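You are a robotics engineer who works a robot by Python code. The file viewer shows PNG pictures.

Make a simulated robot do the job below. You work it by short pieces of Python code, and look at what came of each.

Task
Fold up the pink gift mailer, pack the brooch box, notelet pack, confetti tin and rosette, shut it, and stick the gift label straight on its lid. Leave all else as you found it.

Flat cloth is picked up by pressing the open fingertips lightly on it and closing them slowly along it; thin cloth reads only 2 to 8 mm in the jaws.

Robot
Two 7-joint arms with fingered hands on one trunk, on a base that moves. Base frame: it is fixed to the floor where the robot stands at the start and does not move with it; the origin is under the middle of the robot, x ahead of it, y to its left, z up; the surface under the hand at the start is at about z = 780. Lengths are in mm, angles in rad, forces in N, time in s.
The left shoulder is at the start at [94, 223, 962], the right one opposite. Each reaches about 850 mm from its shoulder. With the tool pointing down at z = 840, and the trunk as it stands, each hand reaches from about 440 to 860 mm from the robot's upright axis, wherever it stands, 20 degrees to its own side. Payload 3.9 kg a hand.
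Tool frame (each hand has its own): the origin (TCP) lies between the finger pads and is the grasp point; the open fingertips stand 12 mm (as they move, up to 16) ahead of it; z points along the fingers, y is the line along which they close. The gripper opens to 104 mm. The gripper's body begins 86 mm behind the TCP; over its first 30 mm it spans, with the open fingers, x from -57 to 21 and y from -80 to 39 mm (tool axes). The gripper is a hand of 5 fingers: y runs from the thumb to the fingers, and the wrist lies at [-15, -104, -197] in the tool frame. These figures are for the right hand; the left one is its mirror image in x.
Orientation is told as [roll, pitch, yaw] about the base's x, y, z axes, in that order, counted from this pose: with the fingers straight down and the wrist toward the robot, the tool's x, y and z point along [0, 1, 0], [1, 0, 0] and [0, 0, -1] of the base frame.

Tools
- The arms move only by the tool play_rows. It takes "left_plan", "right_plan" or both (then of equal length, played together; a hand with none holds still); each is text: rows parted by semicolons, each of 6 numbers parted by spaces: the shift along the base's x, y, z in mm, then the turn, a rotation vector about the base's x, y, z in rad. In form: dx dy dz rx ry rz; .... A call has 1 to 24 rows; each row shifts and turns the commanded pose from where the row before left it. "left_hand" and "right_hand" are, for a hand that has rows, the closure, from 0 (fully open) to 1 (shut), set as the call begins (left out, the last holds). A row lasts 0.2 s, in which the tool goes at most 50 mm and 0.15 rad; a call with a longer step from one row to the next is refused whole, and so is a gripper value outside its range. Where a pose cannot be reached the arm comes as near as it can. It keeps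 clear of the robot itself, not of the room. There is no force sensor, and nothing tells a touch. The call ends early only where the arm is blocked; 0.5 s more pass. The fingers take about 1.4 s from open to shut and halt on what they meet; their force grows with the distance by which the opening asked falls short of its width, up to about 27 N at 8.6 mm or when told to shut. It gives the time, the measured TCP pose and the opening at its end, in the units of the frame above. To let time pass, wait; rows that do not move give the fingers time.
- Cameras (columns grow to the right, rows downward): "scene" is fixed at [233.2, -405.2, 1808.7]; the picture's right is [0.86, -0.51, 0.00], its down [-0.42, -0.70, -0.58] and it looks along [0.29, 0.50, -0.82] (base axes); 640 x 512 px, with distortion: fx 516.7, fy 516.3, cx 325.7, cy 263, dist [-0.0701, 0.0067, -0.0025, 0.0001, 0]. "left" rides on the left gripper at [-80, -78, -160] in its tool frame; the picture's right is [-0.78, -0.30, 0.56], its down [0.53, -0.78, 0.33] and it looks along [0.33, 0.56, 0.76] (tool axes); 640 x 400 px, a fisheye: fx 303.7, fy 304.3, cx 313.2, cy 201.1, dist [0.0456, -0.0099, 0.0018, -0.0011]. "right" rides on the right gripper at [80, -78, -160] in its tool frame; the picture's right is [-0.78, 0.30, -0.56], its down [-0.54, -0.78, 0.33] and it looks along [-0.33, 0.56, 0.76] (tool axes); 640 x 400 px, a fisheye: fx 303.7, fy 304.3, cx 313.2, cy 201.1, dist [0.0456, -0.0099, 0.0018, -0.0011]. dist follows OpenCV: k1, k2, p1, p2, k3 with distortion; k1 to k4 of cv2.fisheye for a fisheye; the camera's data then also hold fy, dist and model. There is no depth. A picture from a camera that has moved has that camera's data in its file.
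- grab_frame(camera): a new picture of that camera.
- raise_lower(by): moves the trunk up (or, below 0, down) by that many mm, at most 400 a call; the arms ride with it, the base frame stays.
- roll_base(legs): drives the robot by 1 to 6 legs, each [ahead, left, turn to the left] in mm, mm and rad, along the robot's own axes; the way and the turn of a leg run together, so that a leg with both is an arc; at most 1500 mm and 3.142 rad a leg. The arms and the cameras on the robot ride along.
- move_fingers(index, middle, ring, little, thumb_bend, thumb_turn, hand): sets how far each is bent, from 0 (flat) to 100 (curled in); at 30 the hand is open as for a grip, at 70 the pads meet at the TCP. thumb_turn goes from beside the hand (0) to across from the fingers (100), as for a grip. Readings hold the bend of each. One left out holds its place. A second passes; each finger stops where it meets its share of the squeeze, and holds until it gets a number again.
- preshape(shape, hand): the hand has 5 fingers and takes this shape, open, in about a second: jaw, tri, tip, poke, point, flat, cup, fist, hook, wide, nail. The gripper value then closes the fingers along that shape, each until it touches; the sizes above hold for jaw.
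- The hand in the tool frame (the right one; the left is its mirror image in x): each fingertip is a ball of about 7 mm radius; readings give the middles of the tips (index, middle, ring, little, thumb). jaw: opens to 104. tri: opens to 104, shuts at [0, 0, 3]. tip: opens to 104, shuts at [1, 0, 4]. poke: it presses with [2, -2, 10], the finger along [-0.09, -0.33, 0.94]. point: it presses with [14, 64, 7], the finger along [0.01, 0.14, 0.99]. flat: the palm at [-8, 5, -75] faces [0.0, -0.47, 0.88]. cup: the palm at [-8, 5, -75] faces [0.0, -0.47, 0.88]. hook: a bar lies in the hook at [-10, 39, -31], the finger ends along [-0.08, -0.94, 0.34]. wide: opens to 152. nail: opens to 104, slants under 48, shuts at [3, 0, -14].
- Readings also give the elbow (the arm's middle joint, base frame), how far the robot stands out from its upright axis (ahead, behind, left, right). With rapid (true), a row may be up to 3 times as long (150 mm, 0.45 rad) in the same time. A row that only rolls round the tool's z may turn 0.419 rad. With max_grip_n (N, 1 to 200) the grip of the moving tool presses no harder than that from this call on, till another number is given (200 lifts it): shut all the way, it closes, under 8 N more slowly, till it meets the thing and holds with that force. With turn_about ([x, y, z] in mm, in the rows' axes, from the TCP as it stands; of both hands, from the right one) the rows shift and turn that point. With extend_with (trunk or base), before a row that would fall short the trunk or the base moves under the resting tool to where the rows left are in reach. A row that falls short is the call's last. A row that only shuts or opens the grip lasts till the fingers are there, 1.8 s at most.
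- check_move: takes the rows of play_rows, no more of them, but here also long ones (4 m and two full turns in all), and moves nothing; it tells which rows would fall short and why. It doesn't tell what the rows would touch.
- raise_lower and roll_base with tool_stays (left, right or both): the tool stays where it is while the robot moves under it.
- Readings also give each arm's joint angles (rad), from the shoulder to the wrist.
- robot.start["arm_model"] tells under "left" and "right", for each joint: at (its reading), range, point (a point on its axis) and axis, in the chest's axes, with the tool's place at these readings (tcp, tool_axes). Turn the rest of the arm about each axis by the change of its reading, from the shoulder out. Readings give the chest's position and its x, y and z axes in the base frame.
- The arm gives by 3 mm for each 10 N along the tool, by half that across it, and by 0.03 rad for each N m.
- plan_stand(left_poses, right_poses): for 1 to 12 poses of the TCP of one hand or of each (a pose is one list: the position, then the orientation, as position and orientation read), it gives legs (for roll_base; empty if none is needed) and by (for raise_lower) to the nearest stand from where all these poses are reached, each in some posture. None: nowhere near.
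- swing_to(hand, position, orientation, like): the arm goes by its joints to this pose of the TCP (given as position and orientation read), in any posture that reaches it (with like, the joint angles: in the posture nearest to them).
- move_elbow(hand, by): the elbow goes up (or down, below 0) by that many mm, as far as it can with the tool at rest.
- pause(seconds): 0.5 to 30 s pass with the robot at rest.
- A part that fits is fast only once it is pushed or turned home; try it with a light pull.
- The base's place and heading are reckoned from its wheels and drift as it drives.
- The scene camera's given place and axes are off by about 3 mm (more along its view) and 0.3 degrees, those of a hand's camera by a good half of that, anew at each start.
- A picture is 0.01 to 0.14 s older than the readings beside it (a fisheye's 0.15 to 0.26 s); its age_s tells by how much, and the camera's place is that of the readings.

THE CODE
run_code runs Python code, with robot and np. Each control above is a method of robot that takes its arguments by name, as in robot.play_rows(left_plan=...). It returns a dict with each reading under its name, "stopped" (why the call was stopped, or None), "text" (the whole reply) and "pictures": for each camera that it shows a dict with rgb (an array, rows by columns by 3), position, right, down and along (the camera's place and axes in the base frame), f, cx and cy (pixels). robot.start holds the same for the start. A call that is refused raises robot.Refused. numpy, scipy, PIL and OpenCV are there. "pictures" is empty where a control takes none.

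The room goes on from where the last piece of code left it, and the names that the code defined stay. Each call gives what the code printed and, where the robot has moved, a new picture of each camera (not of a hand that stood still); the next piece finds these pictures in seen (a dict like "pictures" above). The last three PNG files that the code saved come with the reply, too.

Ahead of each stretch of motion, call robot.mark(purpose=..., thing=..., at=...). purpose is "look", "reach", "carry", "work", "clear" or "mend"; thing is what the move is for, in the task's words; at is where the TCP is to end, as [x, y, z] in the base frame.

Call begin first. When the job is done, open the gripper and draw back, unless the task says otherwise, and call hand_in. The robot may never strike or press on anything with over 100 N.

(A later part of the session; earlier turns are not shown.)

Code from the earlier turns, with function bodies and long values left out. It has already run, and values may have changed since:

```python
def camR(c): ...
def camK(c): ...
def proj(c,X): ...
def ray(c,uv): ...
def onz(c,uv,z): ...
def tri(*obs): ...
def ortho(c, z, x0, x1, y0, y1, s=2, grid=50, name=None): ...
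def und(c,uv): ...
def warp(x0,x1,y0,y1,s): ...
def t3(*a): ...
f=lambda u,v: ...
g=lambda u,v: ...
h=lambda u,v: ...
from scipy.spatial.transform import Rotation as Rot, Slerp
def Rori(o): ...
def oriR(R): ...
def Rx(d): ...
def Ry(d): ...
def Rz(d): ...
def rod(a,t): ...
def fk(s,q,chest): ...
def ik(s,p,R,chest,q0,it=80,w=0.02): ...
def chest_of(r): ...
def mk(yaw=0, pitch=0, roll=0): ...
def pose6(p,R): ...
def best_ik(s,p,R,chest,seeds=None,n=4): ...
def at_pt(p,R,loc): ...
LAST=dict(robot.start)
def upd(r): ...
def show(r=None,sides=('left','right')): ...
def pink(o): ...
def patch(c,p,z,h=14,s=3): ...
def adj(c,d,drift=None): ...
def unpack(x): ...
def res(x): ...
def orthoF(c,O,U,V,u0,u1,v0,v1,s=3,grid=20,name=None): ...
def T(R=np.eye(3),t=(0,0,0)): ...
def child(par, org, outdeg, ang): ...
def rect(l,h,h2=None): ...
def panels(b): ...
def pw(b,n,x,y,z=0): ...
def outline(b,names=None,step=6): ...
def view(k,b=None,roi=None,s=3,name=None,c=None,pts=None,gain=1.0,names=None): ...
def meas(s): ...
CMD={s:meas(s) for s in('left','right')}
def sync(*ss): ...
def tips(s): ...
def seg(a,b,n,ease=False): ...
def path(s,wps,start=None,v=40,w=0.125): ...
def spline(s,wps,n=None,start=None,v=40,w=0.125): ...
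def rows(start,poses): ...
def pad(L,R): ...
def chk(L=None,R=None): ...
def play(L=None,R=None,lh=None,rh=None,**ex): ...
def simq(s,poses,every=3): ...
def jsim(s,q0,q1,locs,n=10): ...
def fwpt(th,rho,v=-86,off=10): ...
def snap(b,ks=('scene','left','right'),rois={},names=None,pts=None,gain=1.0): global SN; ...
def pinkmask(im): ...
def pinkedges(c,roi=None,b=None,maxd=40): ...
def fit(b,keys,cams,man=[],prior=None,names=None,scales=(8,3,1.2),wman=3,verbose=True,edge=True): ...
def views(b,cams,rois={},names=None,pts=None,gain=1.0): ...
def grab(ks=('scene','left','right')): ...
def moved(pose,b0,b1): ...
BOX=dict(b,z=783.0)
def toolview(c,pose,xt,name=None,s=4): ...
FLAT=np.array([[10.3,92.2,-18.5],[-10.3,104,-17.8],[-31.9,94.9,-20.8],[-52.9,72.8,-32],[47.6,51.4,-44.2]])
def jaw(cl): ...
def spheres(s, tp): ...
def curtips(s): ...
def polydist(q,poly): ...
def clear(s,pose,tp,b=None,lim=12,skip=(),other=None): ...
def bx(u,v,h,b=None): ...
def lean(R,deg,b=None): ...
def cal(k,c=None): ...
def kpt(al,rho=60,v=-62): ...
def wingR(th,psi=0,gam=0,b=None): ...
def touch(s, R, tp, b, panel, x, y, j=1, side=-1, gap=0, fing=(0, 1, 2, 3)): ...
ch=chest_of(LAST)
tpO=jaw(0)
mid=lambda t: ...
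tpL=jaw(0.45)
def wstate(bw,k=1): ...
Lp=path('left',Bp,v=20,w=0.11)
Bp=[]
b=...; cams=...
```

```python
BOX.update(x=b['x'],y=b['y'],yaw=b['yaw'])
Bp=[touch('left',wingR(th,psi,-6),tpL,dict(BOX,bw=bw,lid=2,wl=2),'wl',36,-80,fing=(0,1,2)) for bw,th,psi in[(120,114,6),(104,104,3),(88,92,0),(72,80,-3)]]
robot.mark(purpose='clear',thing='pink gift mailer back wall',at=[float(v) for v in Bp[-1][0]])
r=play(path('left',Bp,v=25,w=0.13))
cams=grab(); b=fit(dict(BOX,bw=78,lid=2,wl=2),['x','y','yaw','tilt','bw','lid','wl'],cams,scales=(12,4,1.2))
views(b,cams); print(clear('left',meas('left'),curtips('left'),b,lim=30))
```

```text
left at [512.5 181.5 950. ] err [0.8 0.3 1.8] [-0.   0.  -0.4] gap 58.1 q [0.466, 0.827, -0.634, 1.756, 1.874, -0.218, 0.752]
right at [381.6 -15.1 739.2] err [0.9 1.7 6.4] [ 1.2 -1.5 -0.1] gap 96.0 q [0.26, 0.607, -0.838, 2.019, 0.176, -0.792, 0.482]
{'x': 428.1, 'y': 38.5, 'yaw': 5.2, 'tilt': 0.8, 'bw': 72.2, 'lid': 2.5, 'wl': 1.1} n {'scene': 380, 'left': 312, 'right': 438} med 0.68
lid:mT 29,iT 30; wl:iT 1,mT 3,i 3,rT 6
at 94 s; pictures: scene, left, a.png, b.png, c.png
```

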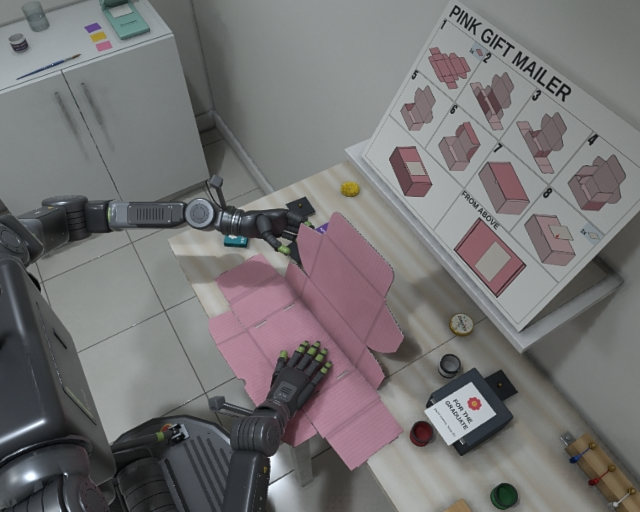

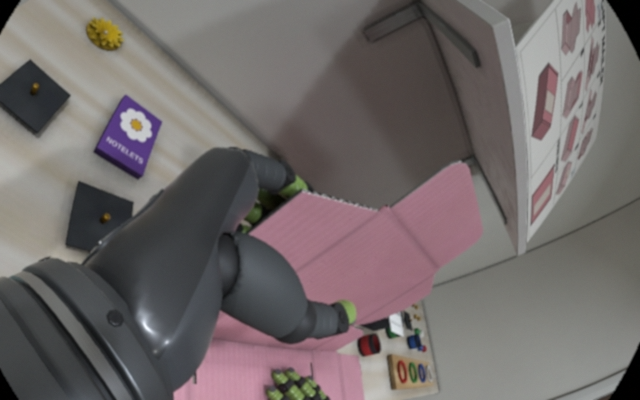

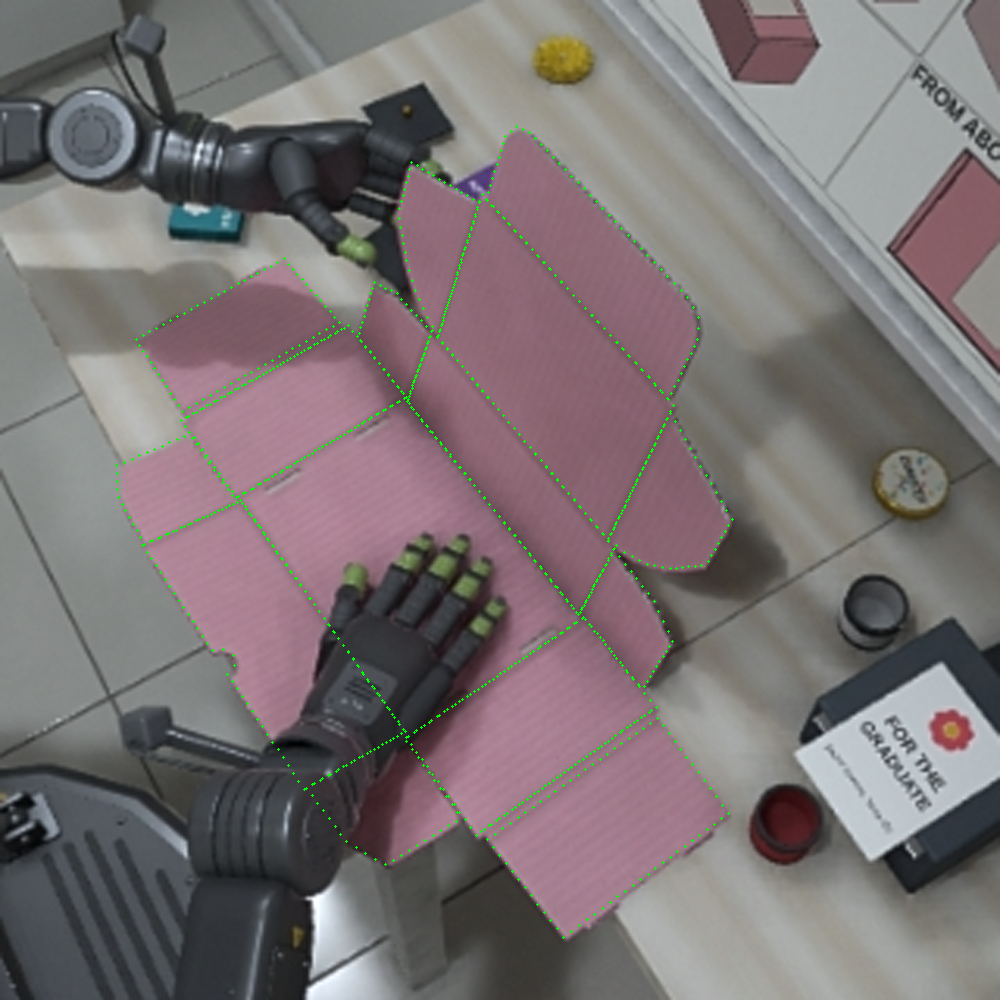

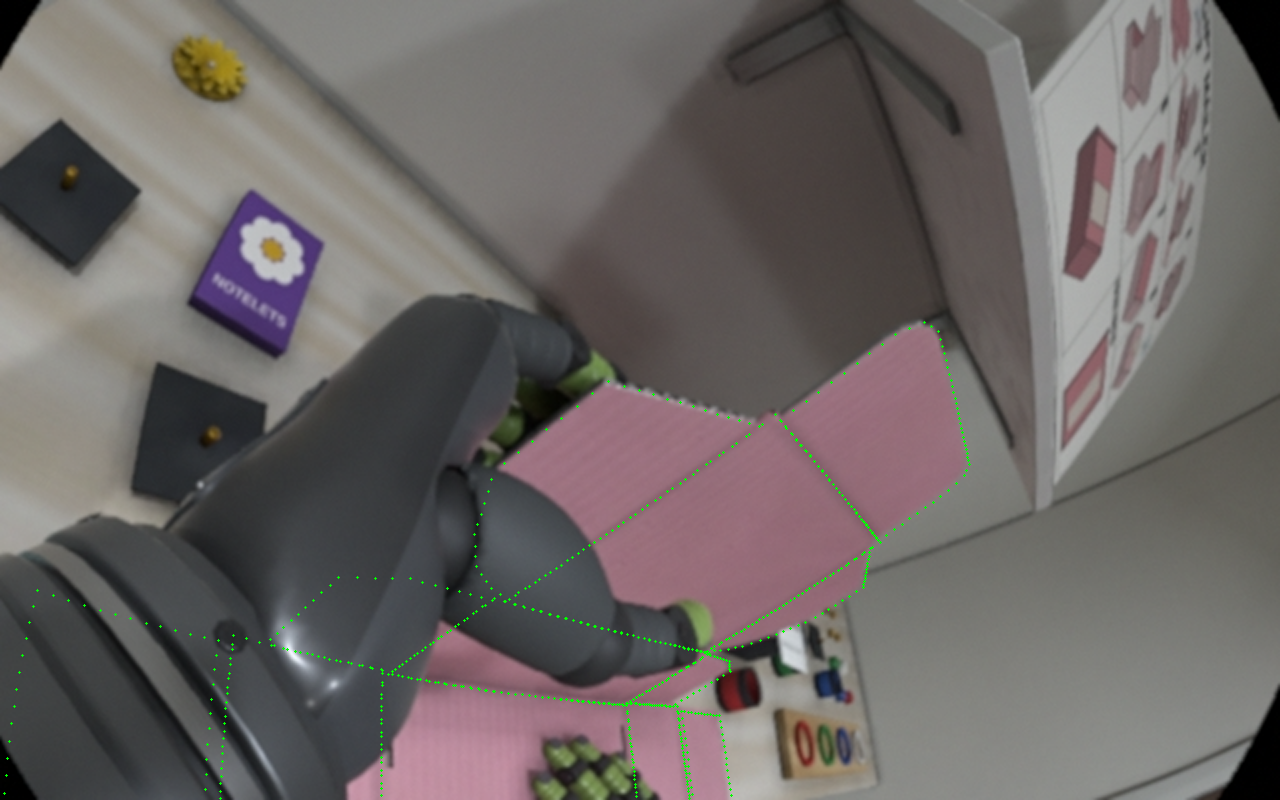

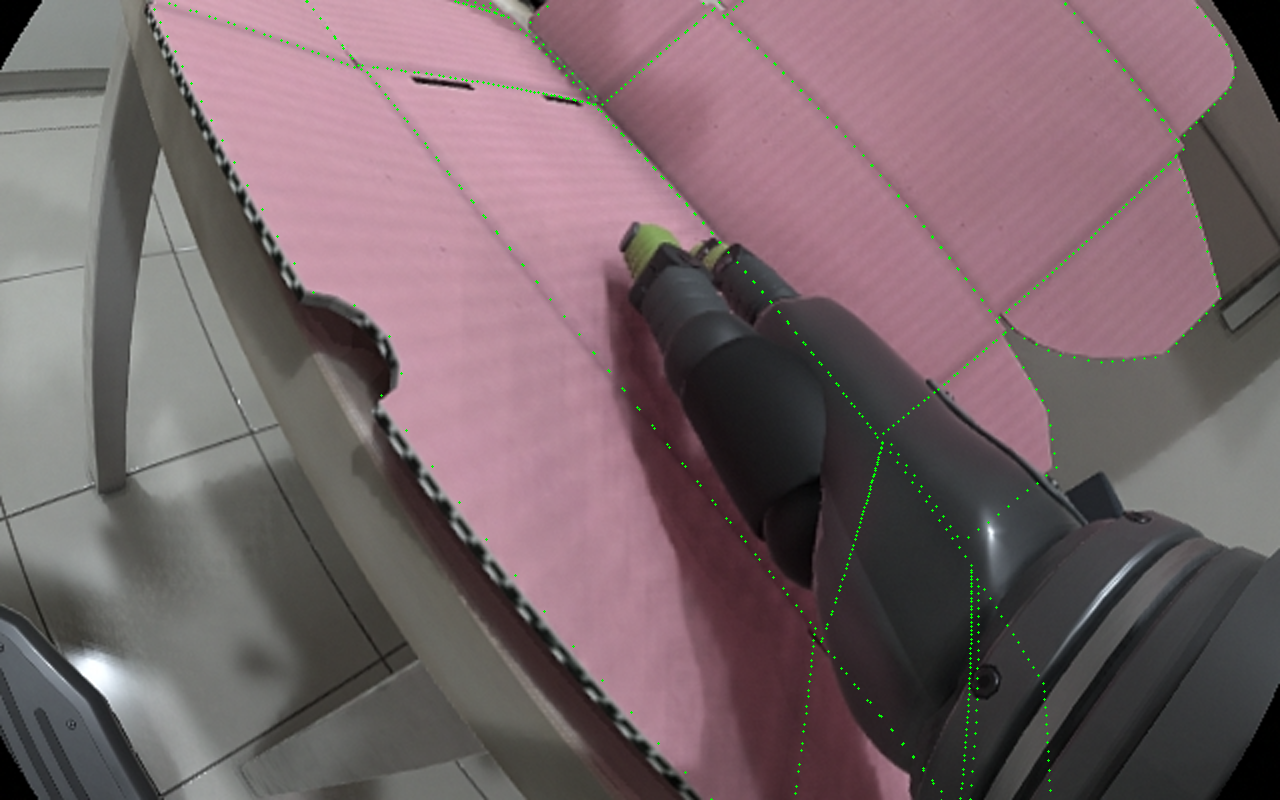

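```python
Bp=[touch('left',wingR(th,psi,-6),tpO,dict(BOX,bw=bw,lid=1,wl=0),'wl',44,-82,fing=(0,1,2)) for bw,th,psi in[(62,76,-4),(55,66,-6)]]
r=play(path('left',[(Bp[0][0],Bp[0][1],3),Bp[1]],v=15,w=0.1),lh=0.0)
cams=grab(); b=fit(dict(BOX,bw=60,lid=1,wl=0),['x','y','yaw','tilt','bw','lid','wl'],cams,scales=(12,4,1.2))
views(b,{k:cams[k] for k in('scene','left')}); print(clear('left',meas('left'),curtips('left'),b,lim=30))
```

```text
left at [540.2 190.3 942.7] err [0.1 0.8 0.9] [-0.  -0.1 -0.3] gap 97.6 q [0.682, 0.894, -0.859, 1.674, 1.808, -0.237, 1.15]
right at [381.8 -15.  738.9] err [1.1 1.8 6.1] [ 1.2 -1.5 -0.1] gap 96.0 q [0.26, 0.607, -0.838, 2.019, 0.176, -0.792, 0.482]
{'x': 428.4, 'y': 39.2, 'yaw': 5.1, 'tilt': 0.5, 'bw': 71.9, 'lid': 1.8, 'wl': 2.1} n {'scene': 384, 'left': 282, 'right': 410} med 0.77
at 97 s; pictures: scene, left, a.png, b.png
```

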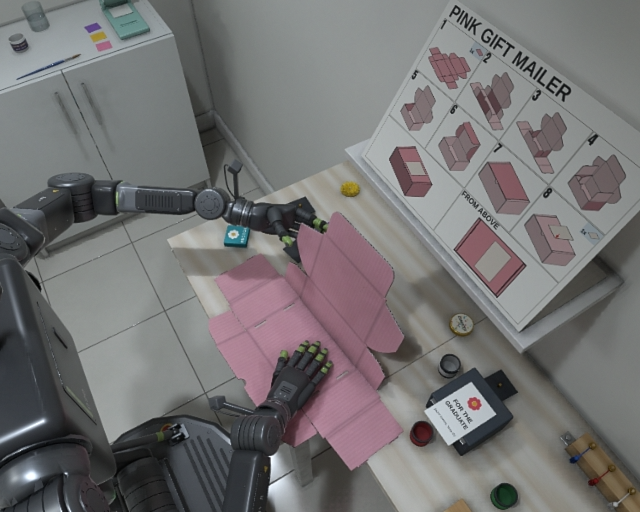

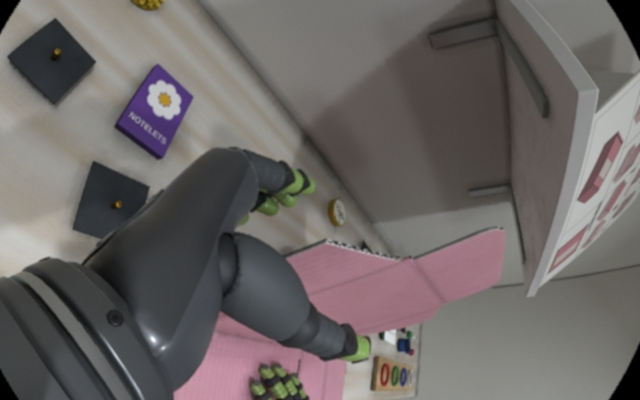

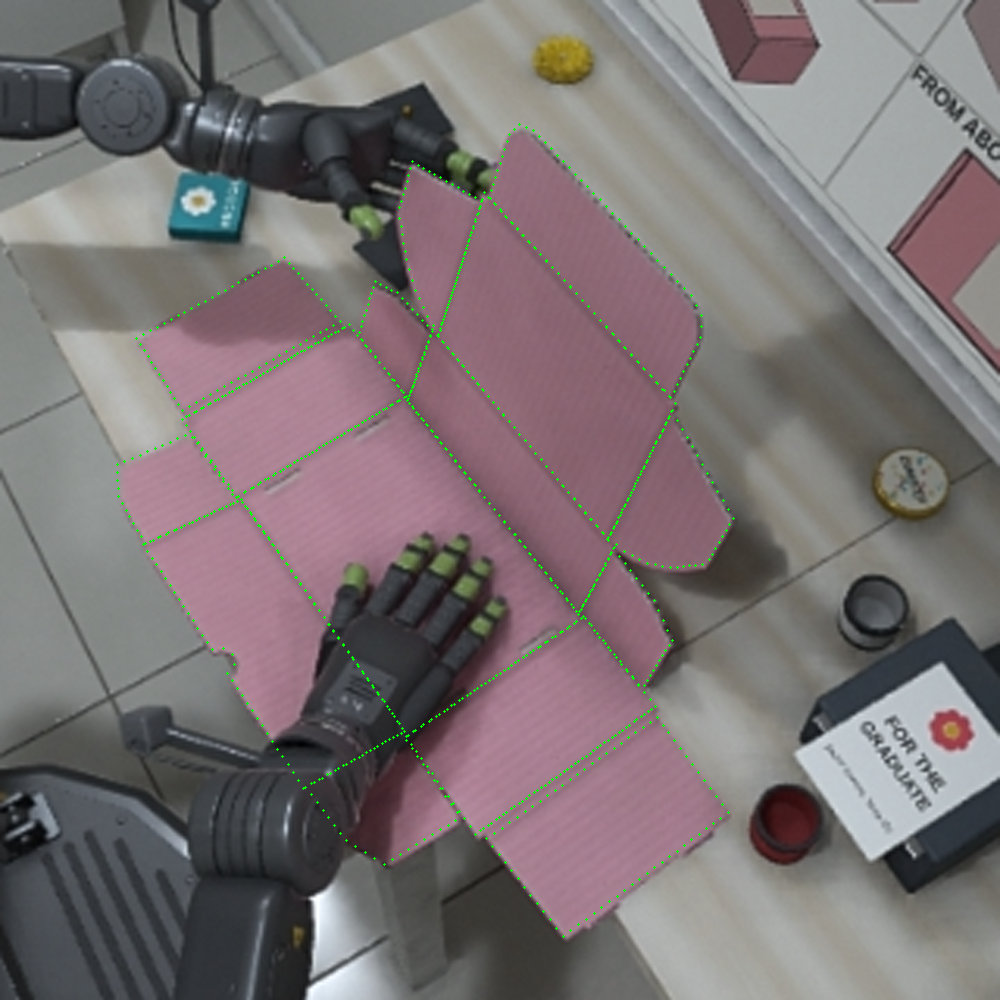

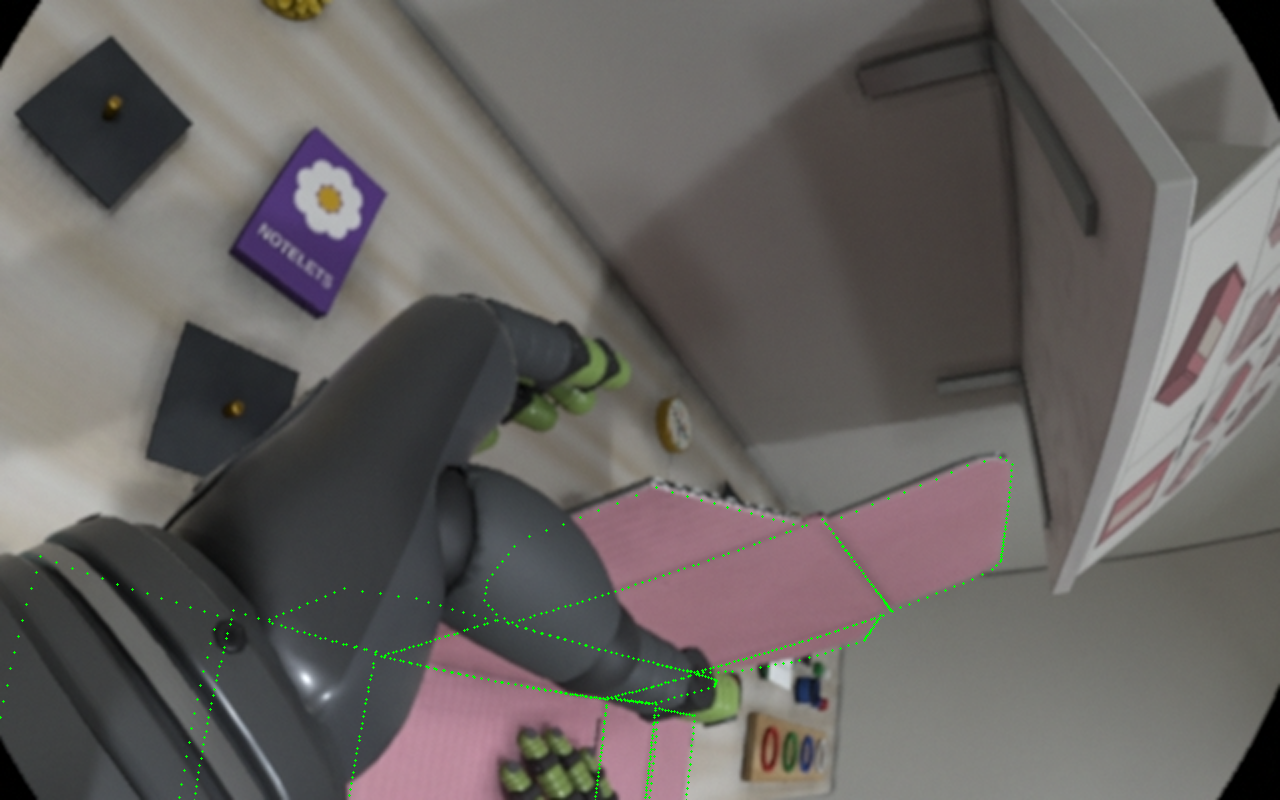

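```python
BOX.update(x=b['x'],y=b['y'],yaw=b['yaw'],bw=72,lid=2,wl=1,z=782.5)
def wstate(bw,k=1): return dict(BOX,bw=bw,lid=5*k,wl=6*k)
q=np.array(LAST['left_joint angles'])
for bw,th,psi,gam,xw,yw in[(130,119,8,-6,34,-78),(140,116,16,-6,30,-82),(148,112,24,-6,26,-86),(154,110,30,-6,24,-88),(154,118,30,-6,24,-88),(154,120,35,-15,24,-88)]:
    H_=touch('left',wingR(th,psi,gam),tpL,wstate(bw),'wl',xw,yw,fing=(0,1,2)); 
    M=panels(wstate(bw))['wl'][0]; t=tpL*[-1,1,1]@H_[1].T+H_[0]
    q_,e,ea,pts=ik('left',*H_,ch,[-0.267,0.213,0.072,1.932,2.131,-0.775,-0.714])
    print(bw,th,psi,H_[0].round(0),clear('left',H_,tpL,wstate(bw),lim=18),'\n   ',((t-M[:3,3])@M[:3,:3]).round(0).tolist(),q_.round(2),pts[5].round(0))
```

```text
130 119 8 [353. 164. 896.] wl:lT -4,l -1,rT 0,mT 3 
    [[32.0, -94.0, -18.0], [34.0, -78.0, -13.0], [41.0, -63.0, -10.0], [59.0, -51.0, -6.0], [34.0, -108.0, 54.0]] [-0.26  0.24  0.05  1.94  2.11 -0.73 -0.65] [223. 339. 846.]
140 116 16 [333. 157. 884.] wl:lT -5,l -3,rT 0,r 4 
    [[25.0, -96.0, -23.0], [30.0, -82.0, -16.0], [39.0, -69.0, -10.0], [59.0, -61.0, -5.0], [27.0, -125.0, 43.0]] [-0.37  0.3   0.01  2.08  1.96 -0.56 -0.57] [189. 327. 862.]
148 112 24 [316. 150. 872.] wl:lT -4,l -1,rT 0,r 4 
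    [[19.0, -98.0, -27.0], [26.0, -86.0, -17.0], [37.0, -75.0, -10.0], [58.0, -72.0, -6.0], [21.0, -139.0, 33.0]] [-0.44  0.46 -0.11  2.2   1.67 -0.31 -0.32] [163. 313. 882.]
154 110 30 [306. 147. 859.] wl:lT -3,rT 0,l 0,r 5 
    [[15.0, -98.0, -28.0], [24.0, -88.0, -18.0], [37.0, -80.0, -10.0], [58.0, -78.0, -7.0], [18.0, -147.0, 26.0]] [-0.47  0.5  -0.16  2.26  1.15 -0.24  0.13] [148. 301. 891.]
154 118 30 [307. 146. 853.] wl:lT -3,rT 0,l 0,r 5 
    [[15.0, -99.0, -25.0], [24.0, -88.0, -16.0], [37.0, -78.0, -10.0], [58.0, -76.0, -7.0], [19.0, -140.0, 35.0]] [-0.51  0.28 -0.05  2.18  1.72 -0.39 -0.63] [145. 301. 865.]
154 120 35 [309. 141. 848.] efl:t 18; lid:iT 18; wl:lT -4,l -1,rT 0,r 4 
    [[14.0, -99.0, -24.0], [24.0, -88.0, -16.0], [38.0, -79.0, -10.0], [59.0, -80.0, -6.0], [9.0, -131.0, 41.0]] [-0.57 -0.02  0.01  2.15  1.84 -0.48 -1.05] [125. 268. 843.]
at 97 s; pictures: none, as the robot has not moved
```

```python
def wstate(bw,k=1): return dict(BOX,bw=bw,lid=6*k,wl=6*k)
Bp=[touch('left',wingR(th,psi,-6),tpL,wstate(bw,k),'wl',xw,yw,fing=(0,1,2)) for bw,k,th,psi,xw,yw in[(70,0.3,78,-3,35,-80),(85,0.6,92,0,34,-80),(100,1,105,2,34,-80),(115,1,114,5,34,-79),(128,1,119,8,34,-78)]]
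robot.mark(purpose='work',thing='pink gift mailer back wall',at=[307,146,853])
r=play(path('left',Bp,v=25,w=0.13),lh=0.45)
RING=np.array([-32,96,-21.5]); Rs=mk(48,22)
Rp=spline('right',[(CMD['right'][0]+[-6,-4,16],None),(at_pt([350,0,816],mk(42,18),RING),mk(42,18)),(at_pt([268,30,815],Rs,RING),Rs),(at_pt([262,50,790],Rs,RING),Rs)],n=9)
for p in Rp: print(p[0].round(0),clear('right',p,FLAT,wstate(130),lim=8,other=(CMD['left'],tpL)))
print(clear('right',Rp[-1],FLAT,wstate(156),lim=30))
simq('right',Rp,3)
cams=grab(); b=fit(wstate(128),['x','y','yaw','tilt','bw','lid','wl'],cams)
```

```text
left at [357.9 164.4 900.6] err [ 1.5 -0.1  1.9] [ 0.3 -0.1  0.1] gap 56.9 q [-0.241, 0.243, 0.051, 1.957, 2.084, -0.714, -0.614]
right at [381.6 -15.3 739. ] err [0.9 1.5 6.2] [ 1.1 -1.3 -0.1] gap 96.0 q [0.265, 0.607, -0.84, 2.018, 0.182, -0.796, 0.48]
[370. -22. 752.] base:iT 4,mT 7,rT 7; table:iT 7
[348. -26. 758.] 
[319. -30. 763.] 
[288. -32. 765.] 
[260. -33. 766.] 
[230. -28. 765.] fw:iT 7
[202. -18. 762.] 
[188.  -6. 757.] 
[184.  11. 734.] 
fw:rT 11,r 13,lT 14,l 16; table:rT 18,lT 20,r 23,l 24
2 [ 0.17  0.75 -0.84  2.23  0.18 -0.81  0.48] 0.0 0.0 elb [  38. -391.  906.] wr [ 206. -139.  922.]
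5 [-0.1   0.86 -0.84  2.38 -0.02 -0.67  0.51] 0.0 0.0 elb [ -25. -417.  928.] wr [ 123. -154.  916.]
8 [-0.24  0.74 -0.9   2.3  -0.22 -0.55  0.47] 0.0 0.0 elb [ -64. -390.  909.] wr [  81. -126.  878.]
{'x': 430.3, 'y': 39.3, 'yaw': 5.2, 'tilt': 0.2, 'bw': 129.7, 'lid': 1.9, 'wl': 4.6} n {'scene': 303, 'left': 336, 'right': 382} med 0.77
at 100 s; pictures: scene, left
```

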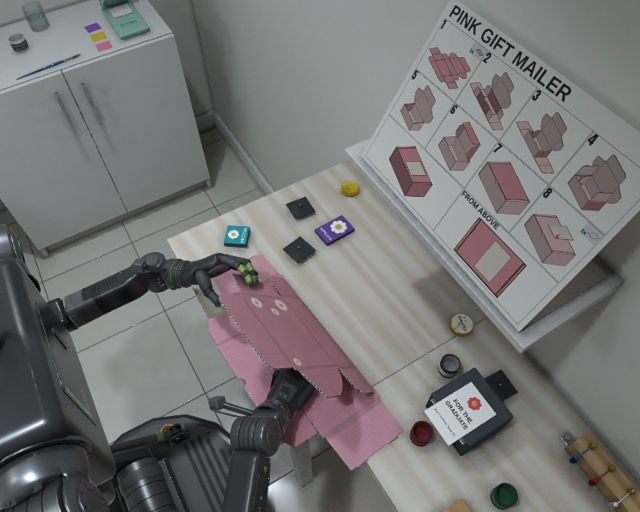

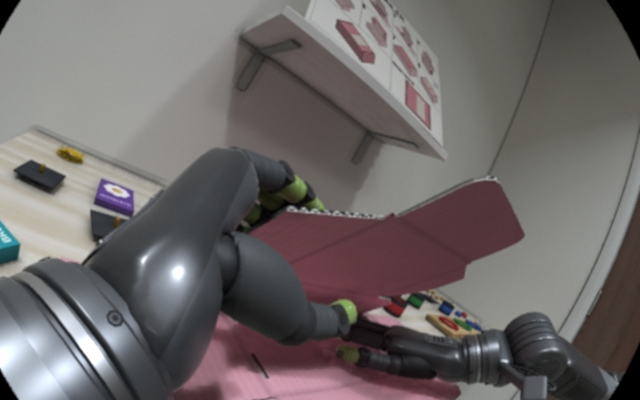

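```python
BOX.update(x=b['x'],y=b['y'],yaw=b['yaw'])
def wstate(bw,k=1): return dict(BOX,bw=bw,lid=4*k,wl=7*k)
Bp=[touch('left',wingR(th,psi,-6),tpL,wstate(bw),'wl',xw,yw,fing=(0,1,2)) for bw,th,psi,xw,yw in[(136,119,14,31,-81),(144,118,22,27,-85),(151,118,29,24,-88)]]
L1=path('left',Bp[:1],v=20,w=0.07); L2=path('left',Bp[1:],start=L1[-1],v=15,w=0.07)
Lp=L1+[L1[-1]]*3+L2; Rp2=[CMD['right']]*len(L1)+Rp
r=play(Lp,Rp2)
cams=grab(); b=fit(wstate(151),['x','y','yaw','tilt','bw','lid','wl'],cams)
views(b,cams)
```

```text
left at [314.4 147.5 862.3] err [1.7 0.5 1.6] [ 0.3 -0.1 -0.2] gap 56.9 q [-0.471, 0.339, -0.075, 2.196, 1.684, -0.358, -0.545]
right at [183.   11.4 734.1] err [-1.   0.1 -0. ] [ 0.4  0.5 -0.1] gap 96.0 q [-0.246, 0.749, -0.895, 2.306, -0.223, -0.546, 0.483]
{'x': 423.9, 'y': 40.1, 'yaw': 12.6, 'tilt': 0.3, 'bw': 138.8, 'lid': 12.7, 'wl': 15.0} n {'scene': 279, 'left': 556, 'right': 426} med 0.68
at 104 s; pictures: scene, right, left, a.png, b.png, c.png
```

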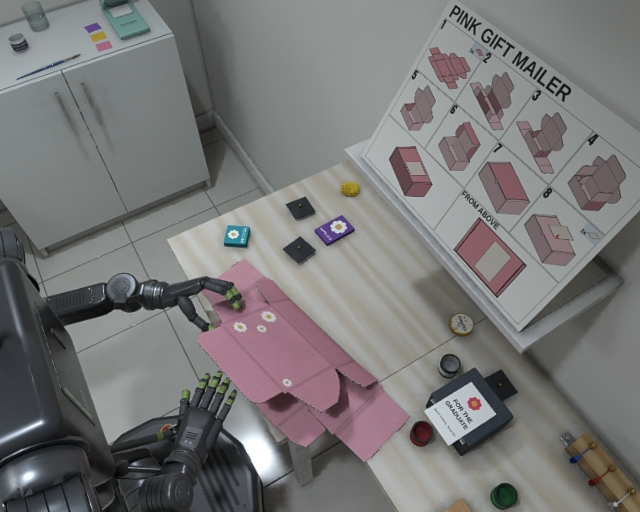

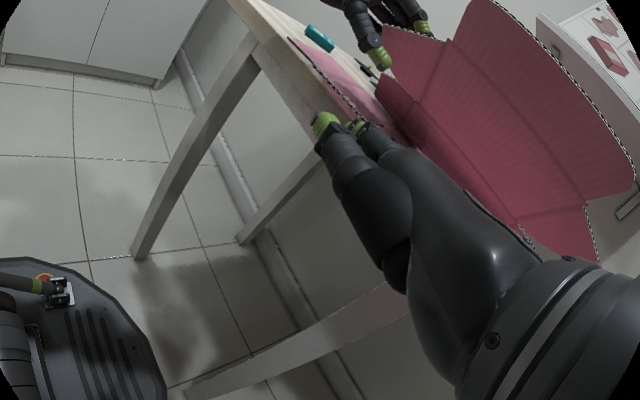

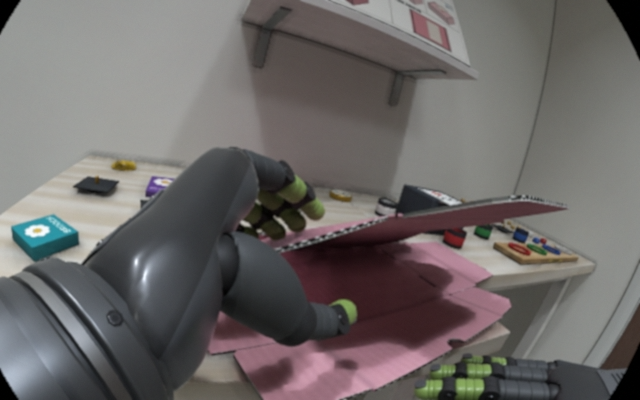

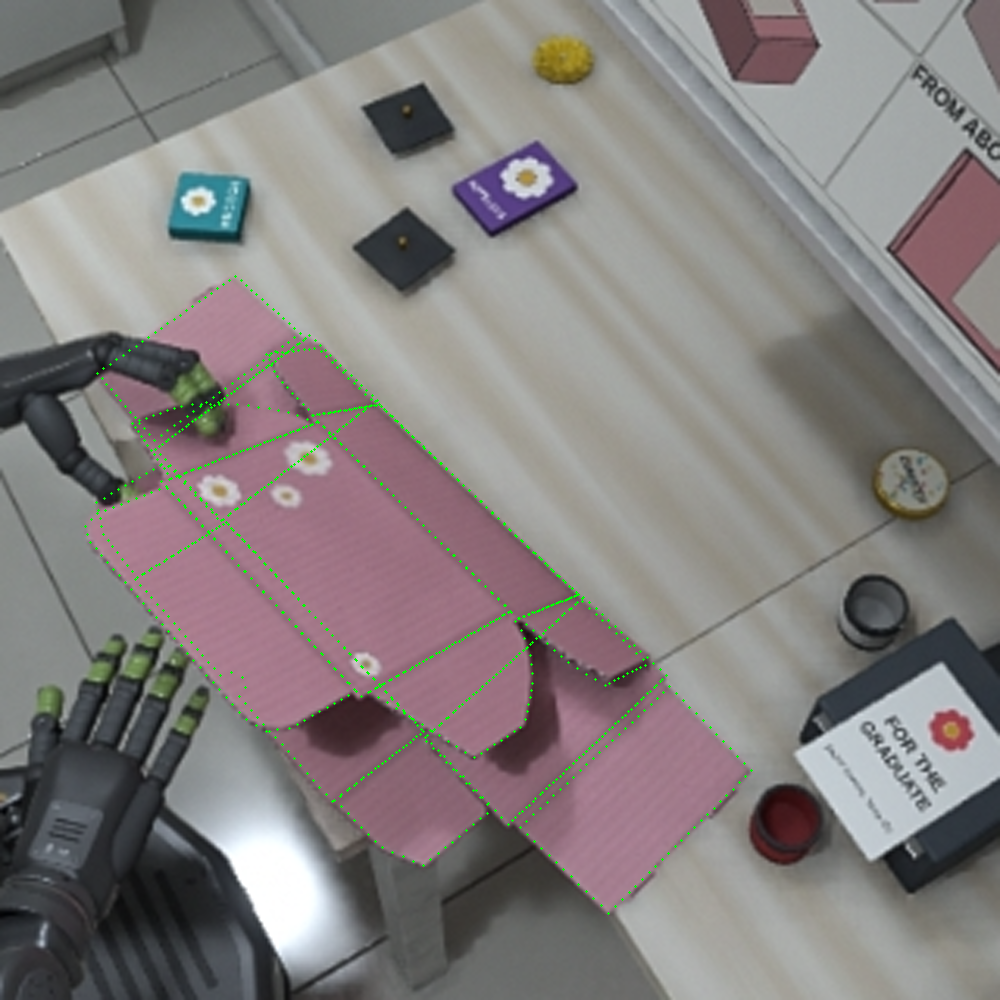

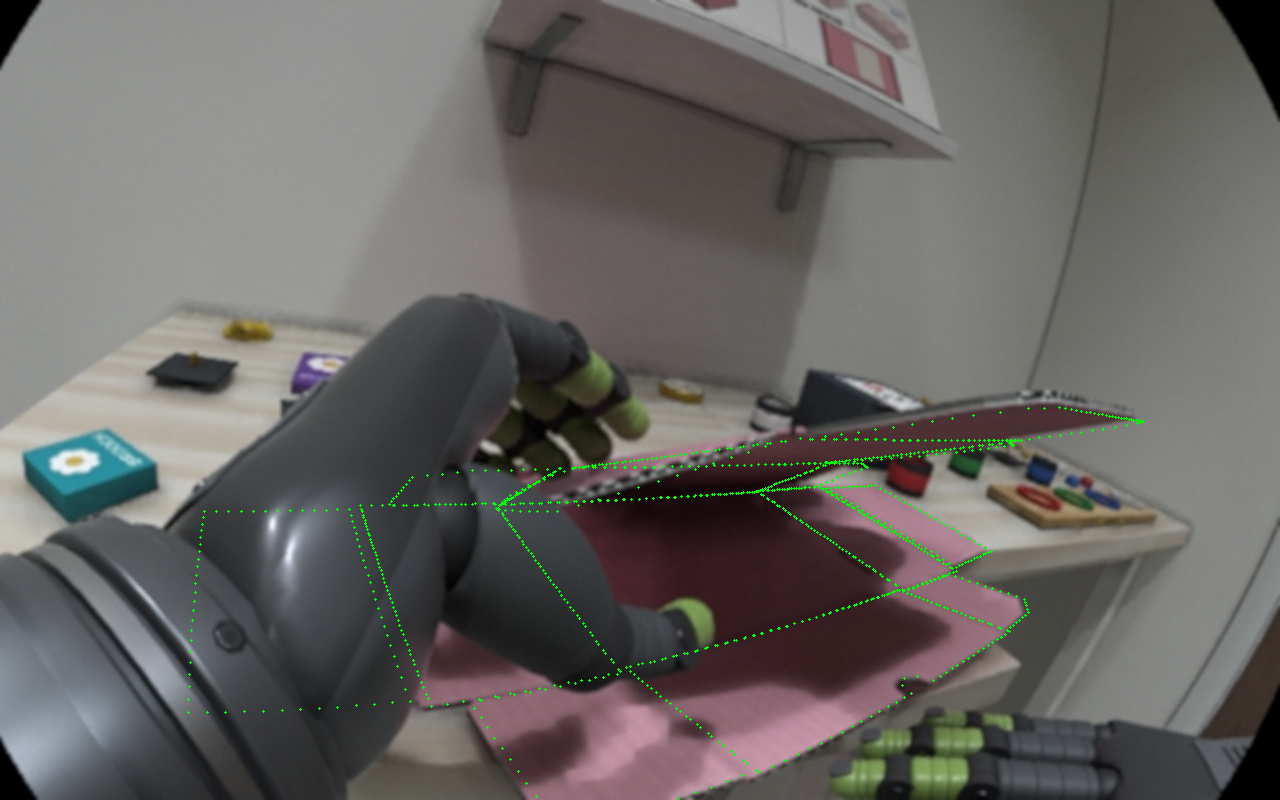

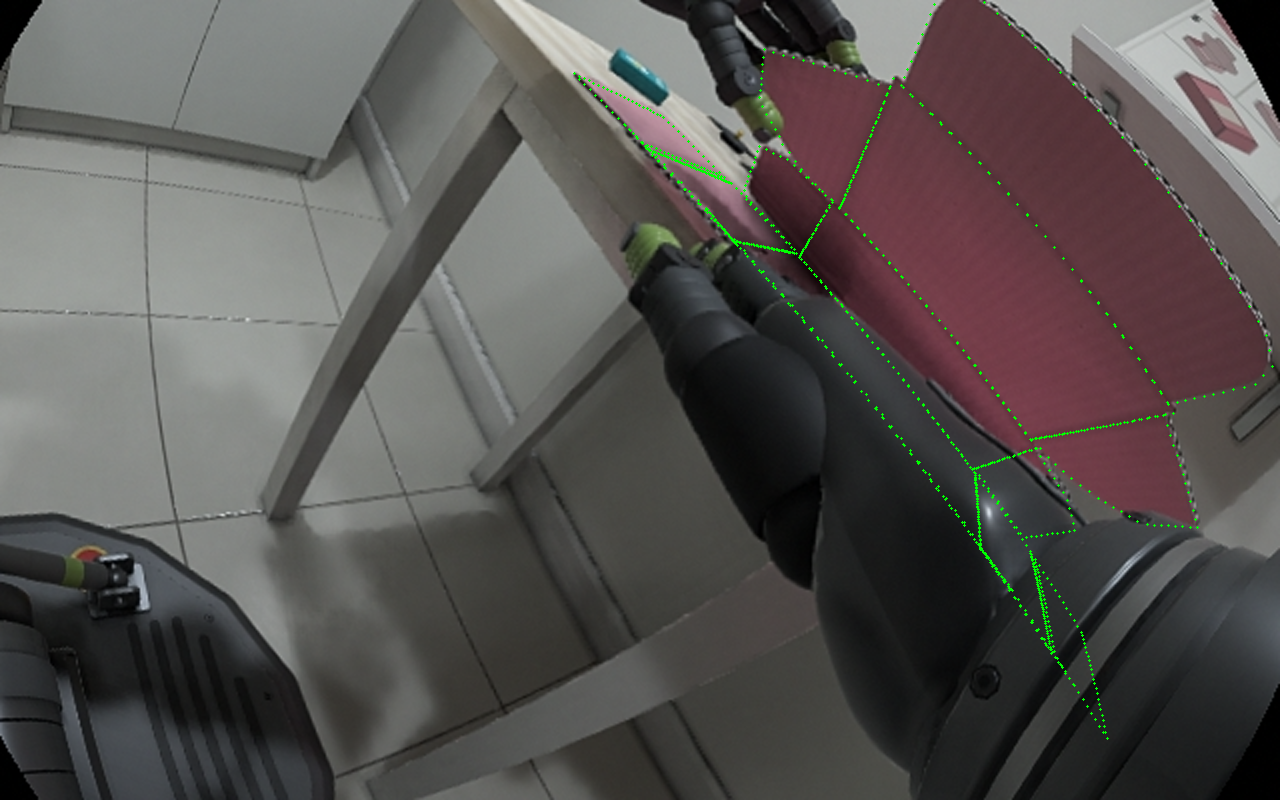

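```python
r=upd(robot.pause(seconds=20))
cams=grab(); b=fit(b,['x','y','yaw','tilt','bw','lid','wl'],cams,scales=(3,1.2))
Bm=dict(BOX,x=(b['x']+430)/2,y=40,yaw=8)
Bp=[touch('left',wingR(th,psi,-6,B_),tpL,dict(B_,bw=bw,lid=l,wl=l),'wl',xw,yw,fing=(0,1,2)) for B_,bw,l,th,psi,xw,yw in[(dict(b,tilt=0,yaw=10.5),134,7,118,18,30,-84),(Bm,120,6,114,8,33,-80),(Bm,104,5,104,3,35,-80),(Bm,88,4,92,0,36,-80),(Bm,74,4,82,-3,38,-80)]]
Lp=path('left',Bp,v=25,w=0.13)
out=(Lp[-1][0]+[8,52,0],Lp[-1][1])
robot.mark(purpose='clear',thing='pink gift mailer back wall',at=[float(v) for v in out[0]])
r=play(Lp)
r=play(path('left',[(out[0],out[1],3)]),lh=0.2)
cams=grab(); b=fit(dict(Bm,bw=78,lid=5,wl=5),['x','y','yaw','bw','lid','wl','fw'],cams,scales=(12,4,1.2))
views(b,cams)
```

```text
{'x': 423.2, 'y': 41.5, 'yaw': 12.6, 'tilt': 0.4, 'bw': 139.7, 'lid': 12.0, 'wl': 10.0} n {'scene': 267, 'left': 598, 'right': 427} med 0.75
left at [493.3 187.2 951.3] err [2.6 0.  1.5] [-0.1  0.4 -0.4] gap 56.9 q [0.438, 0.918, -0.707, 1.852, 1.916, -0.054, 0.73]
right at [185.1  12.8 734. ] err [ 1.1  1.5 -0.1] [ 0.4  0.5 -0.1] gap 96.0 q [-0.25, 0.745, -0.897, 2.307, -0.227, -0.548, 0.483]
left at [500.2 239.6 950.1] err [1.5 0.4 0.3] [-0.1  0.2 -0.3] gap 83.2 q [0.267, 0.834, -0.367, 1.766, 2.026, -0.323, 0.538]
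right at [185.1  12.8 734.1] err [ 1.1  1.5 -0. ] [ 0.4  0.5 -0.1] gap 96.0 q [-0.248, 0.747, -0.897, 2.307, -0.227, -0.548, 0.483]
{'x': 422.3, 'y': 43.6, 'yaw': 13.7, 'bw': 76.0, 'lid': 3.5, 'wl': 1.6, 'fw': 8.2} n {'scene': 344, 'left': 284, 'right': 401} med 0.97
at 127 s; pictures: scene, left, a.png, b.png, c.png
```

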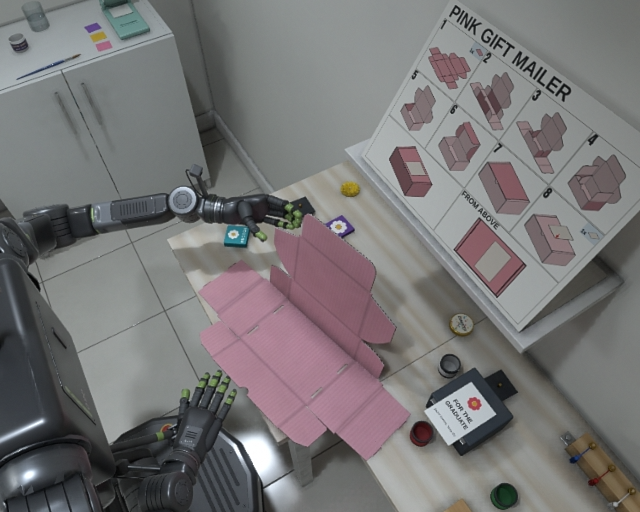

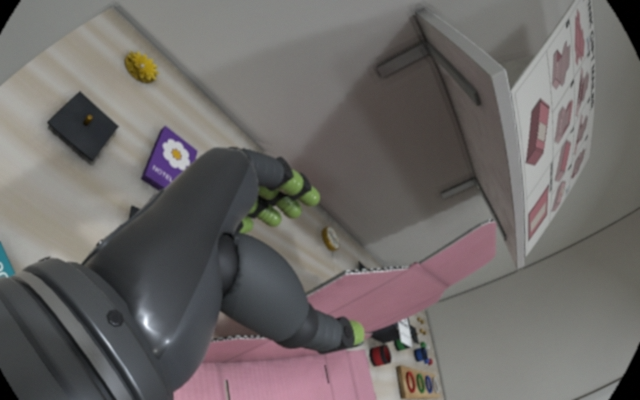

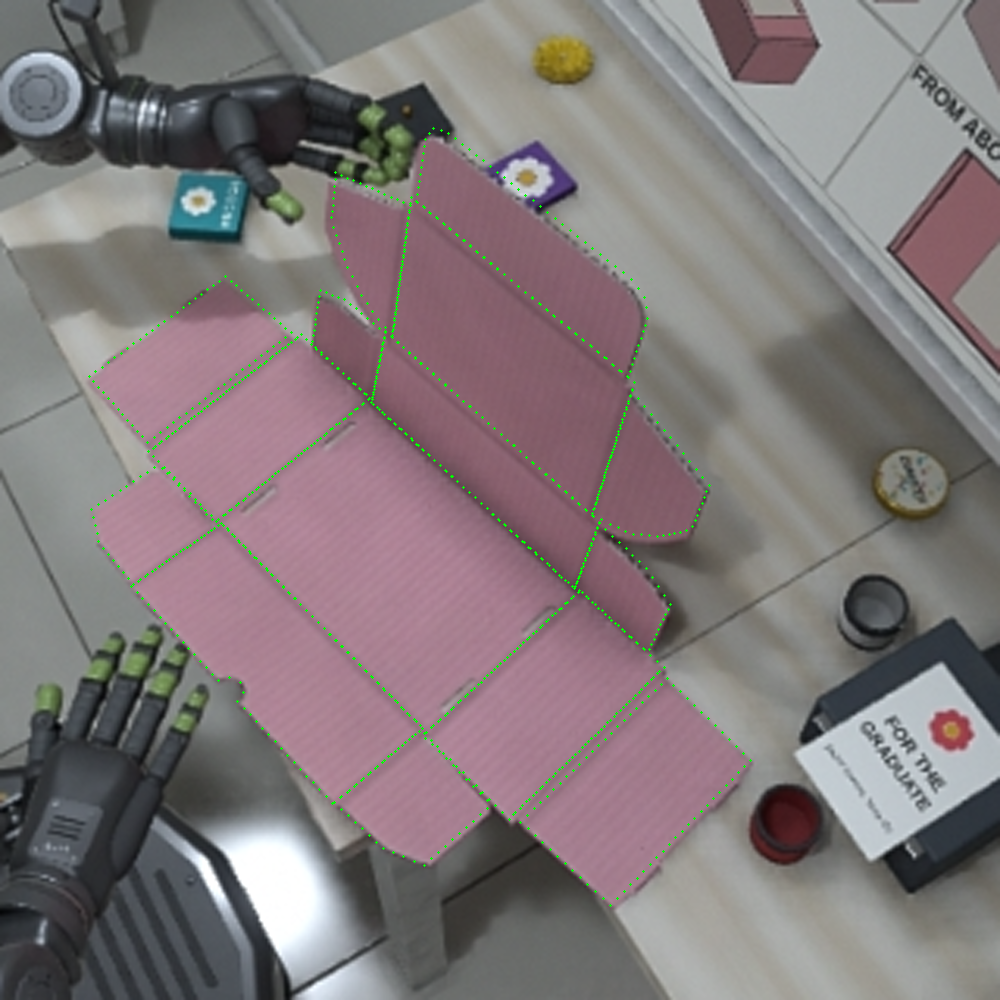

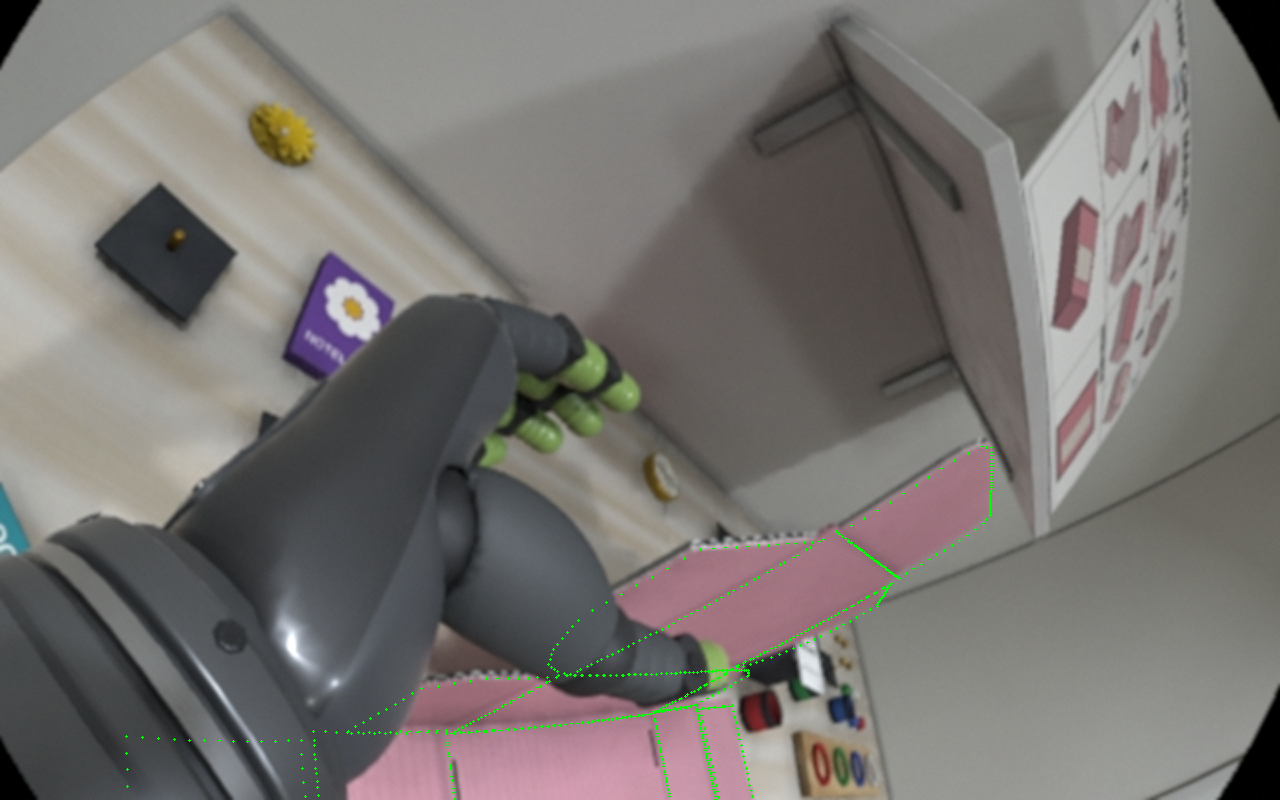

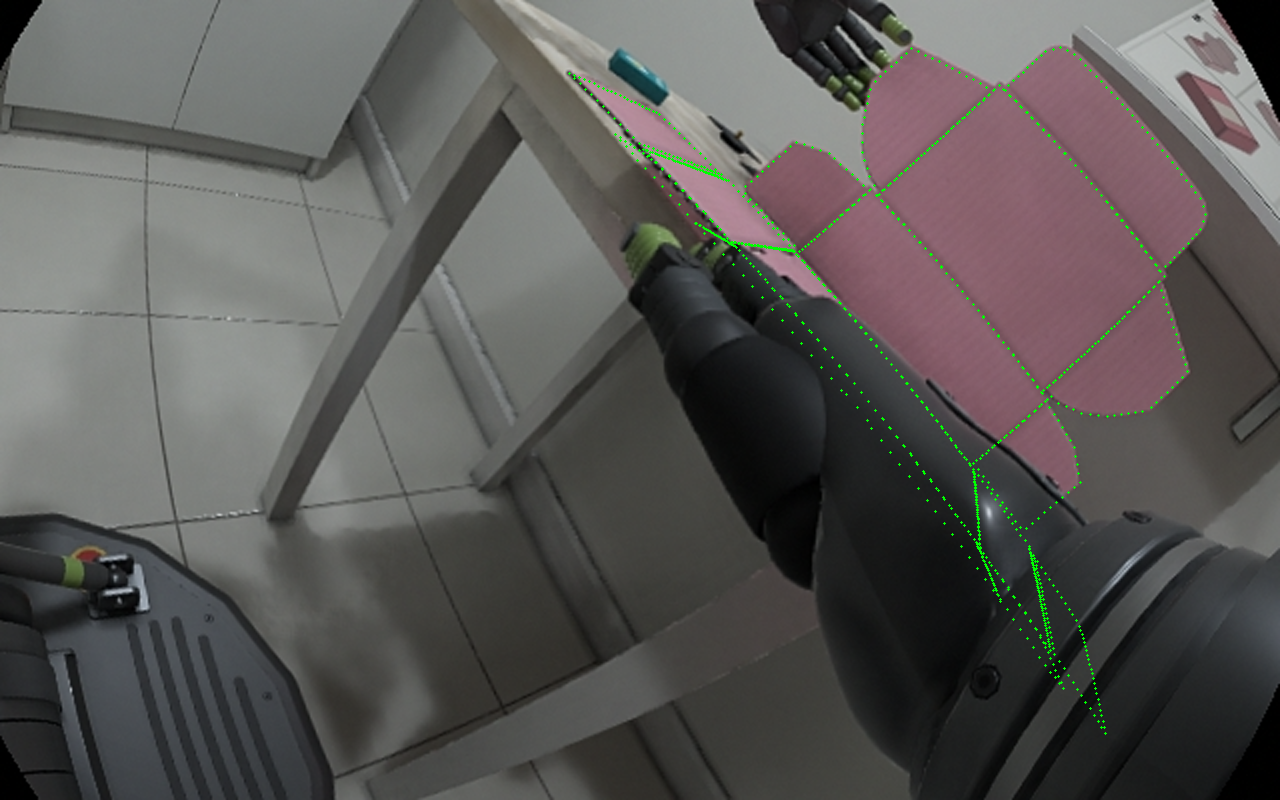

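```python
BOX.update(x=b['x'],y=b['y'],yaw=b['yaw'],bw=76.5,lid=3.5,wl=2,fw=12.6,z=782.5)
def mkb_(yaw=0,pitch=0,roll=0,b=None): return mk((b or BOX)['yaw']+yaw,pitch,roll)
tpS=jaw(0.95)
RHo=mkb_(-88); HO=(bx(17,45,12.5),RHo)
for fw in(100,125,138): print(fw,clear('left',HO,tpS,dict(BOX,fw=fw),lim=16,skip=('base','table')))
sl=lambda A,B,t:Slerp([0,1],Rot.from_matrix([A,B]))(t).as_matrix()
R_0=CMD['left'][1]
Lp=spline('left',[([450,250,940],sl(R_0,RHo,0.2)),([405,190,900],sl(R_0,RHo,0.6)),(bx(12,70,55),sl(R_0,RHo,0.93)),(HO[0]+[0,0,5],RHo)],w=0.14)
for i,p in enumerate(Lp): print(i,p[0].round(0),clear('left',p,jaw(min(0.95,0.2+0.14*i)),BOX,lim=12))
simq('left',Lp)
def fpt(th,rho,v=-40): return pw(dict(BOX,fw=th),'fw',rho,v,-10)
print(fpt(12.6,68),fpt(22,66),tips('right').round(0))
FP=[(th,rho,pit) for th,rho,pit in[(22,66,22),(32,63,22),(45,62,22),(58,62,21),(72,63,19),(86,63,16),(100,62,13),(113,62,10),(125,61,7),(136,60,5)]]
Rq=[(at_pt(fpt(th,rho),mk(48,pit),RING),mk(48,pit)) for th,rho,pit in FP]
for p,f in zip(Rq,FP): print(f,clear('right',p,FLAT,dict(BOX,fw=f[0]),lim=6,other=(HO,tpS)))
```

```text
100 bw:lT 11,l 11
125 bw:lT 11,l 11
138 fw:i 14; bw:lT 11,l 11
0 [481. 245. 947.] 
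1 [465. 249. 944.] 
2 [452. 250. 941.] wl:iT 8
3 [442. 248. 937.] wl:iT 12,mT 12
4 [432. 242. 932.] 
5 [423. 233. 926.] 
6 [415. 222. 919.] 
7 [409. 209. 912.] wl:r 11
8 [406. 197. 905.] wl:l 9,r 12
9 [405. 185. 896.] wl:l 5,palm 9,r 11
10 [406. 173. 888.] wl:palm 2,l 3
11 [408. 159. 878.] wl:palm 6,l 8
12 [411. 144. 867.] wl:palm 12
13 [414. 129. 852.] 
14 [418. 112. 834.] 
15 [428.  91. 800.] base:mT 6,iT 7,tT 7,rT 10; bw:lT 12; table:mT 9,iT 9,tT 9
2 [ 0.2   0.84 -0.2   1.75  2.08 -0.67  0.16] 0.0 0.0 elb [ 48. 509. 937.] wr [344. 445. 959.]
5 [ 0.28  0.87 -0.25  1.76  2.   -0.86 -0.06] 0.0 0.0 elb [ 65. 515. 949.] wr [356. 439. 984.]
8 [ 0.44  0.85 -0.42  1.81  1.8  -0.98 -0.18] 0.0 0.0 elb [ 98. 510. 957.] wr [ 372.  392. 1009.]
11 [ 0.64  0.76 -0.62  1.81  1.56 -1.1  -0.27] 0.0 0.0 elb [147. 485. 959.] wr [ 394.  324. 1029.]
14 [ 0.79  0.59 -0.84  1.76  1.27 -1.19 -0.38] 0.0 0.0 elb [195. 439. 957.] wr [ 407.  232. 1022.]
15 [ 0.82  0.51 -0.93  1.67  1.17 -1.18 -0.46] 0.0 0.0 elb [209. 413. 950.] wr [414. 196. 997.]
[276.777  49.158 787.575] [280.277  50.014 797.952] [[230.  79. 793.]
 [255.  72. 792.]
 [264.  50. 793.]
 [265.  18. 797.]
 [178.  64. 799.]]
(22, 66, 22) fw:r -4,m -2,l 0,rT 1
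(32, 63, 22) fw:r -4,m 0,rT 1,l 2
(45, 62, 22) fw:r 0,rT 1,m 3,mT 4
(58, 62, 21) fw:rT 1,r 2,mT 5,m 6
(72, 63, 19) fw:rT 1,r 3,mT 5
(86, 63, 16) fw:rT 1,r 4,mT 5
(100, 62, 13) fw:rT 1,mT 5,r 5
(113, 62, 10) fw:rT 0,mT 4,r 5
(125, 61, 7) fw:rT 0,mT 3,r 6
(136, 60, 5) fw:rT 0,mT 2,r 6
at 127 s; pictures: none, as the robot has not moved
```

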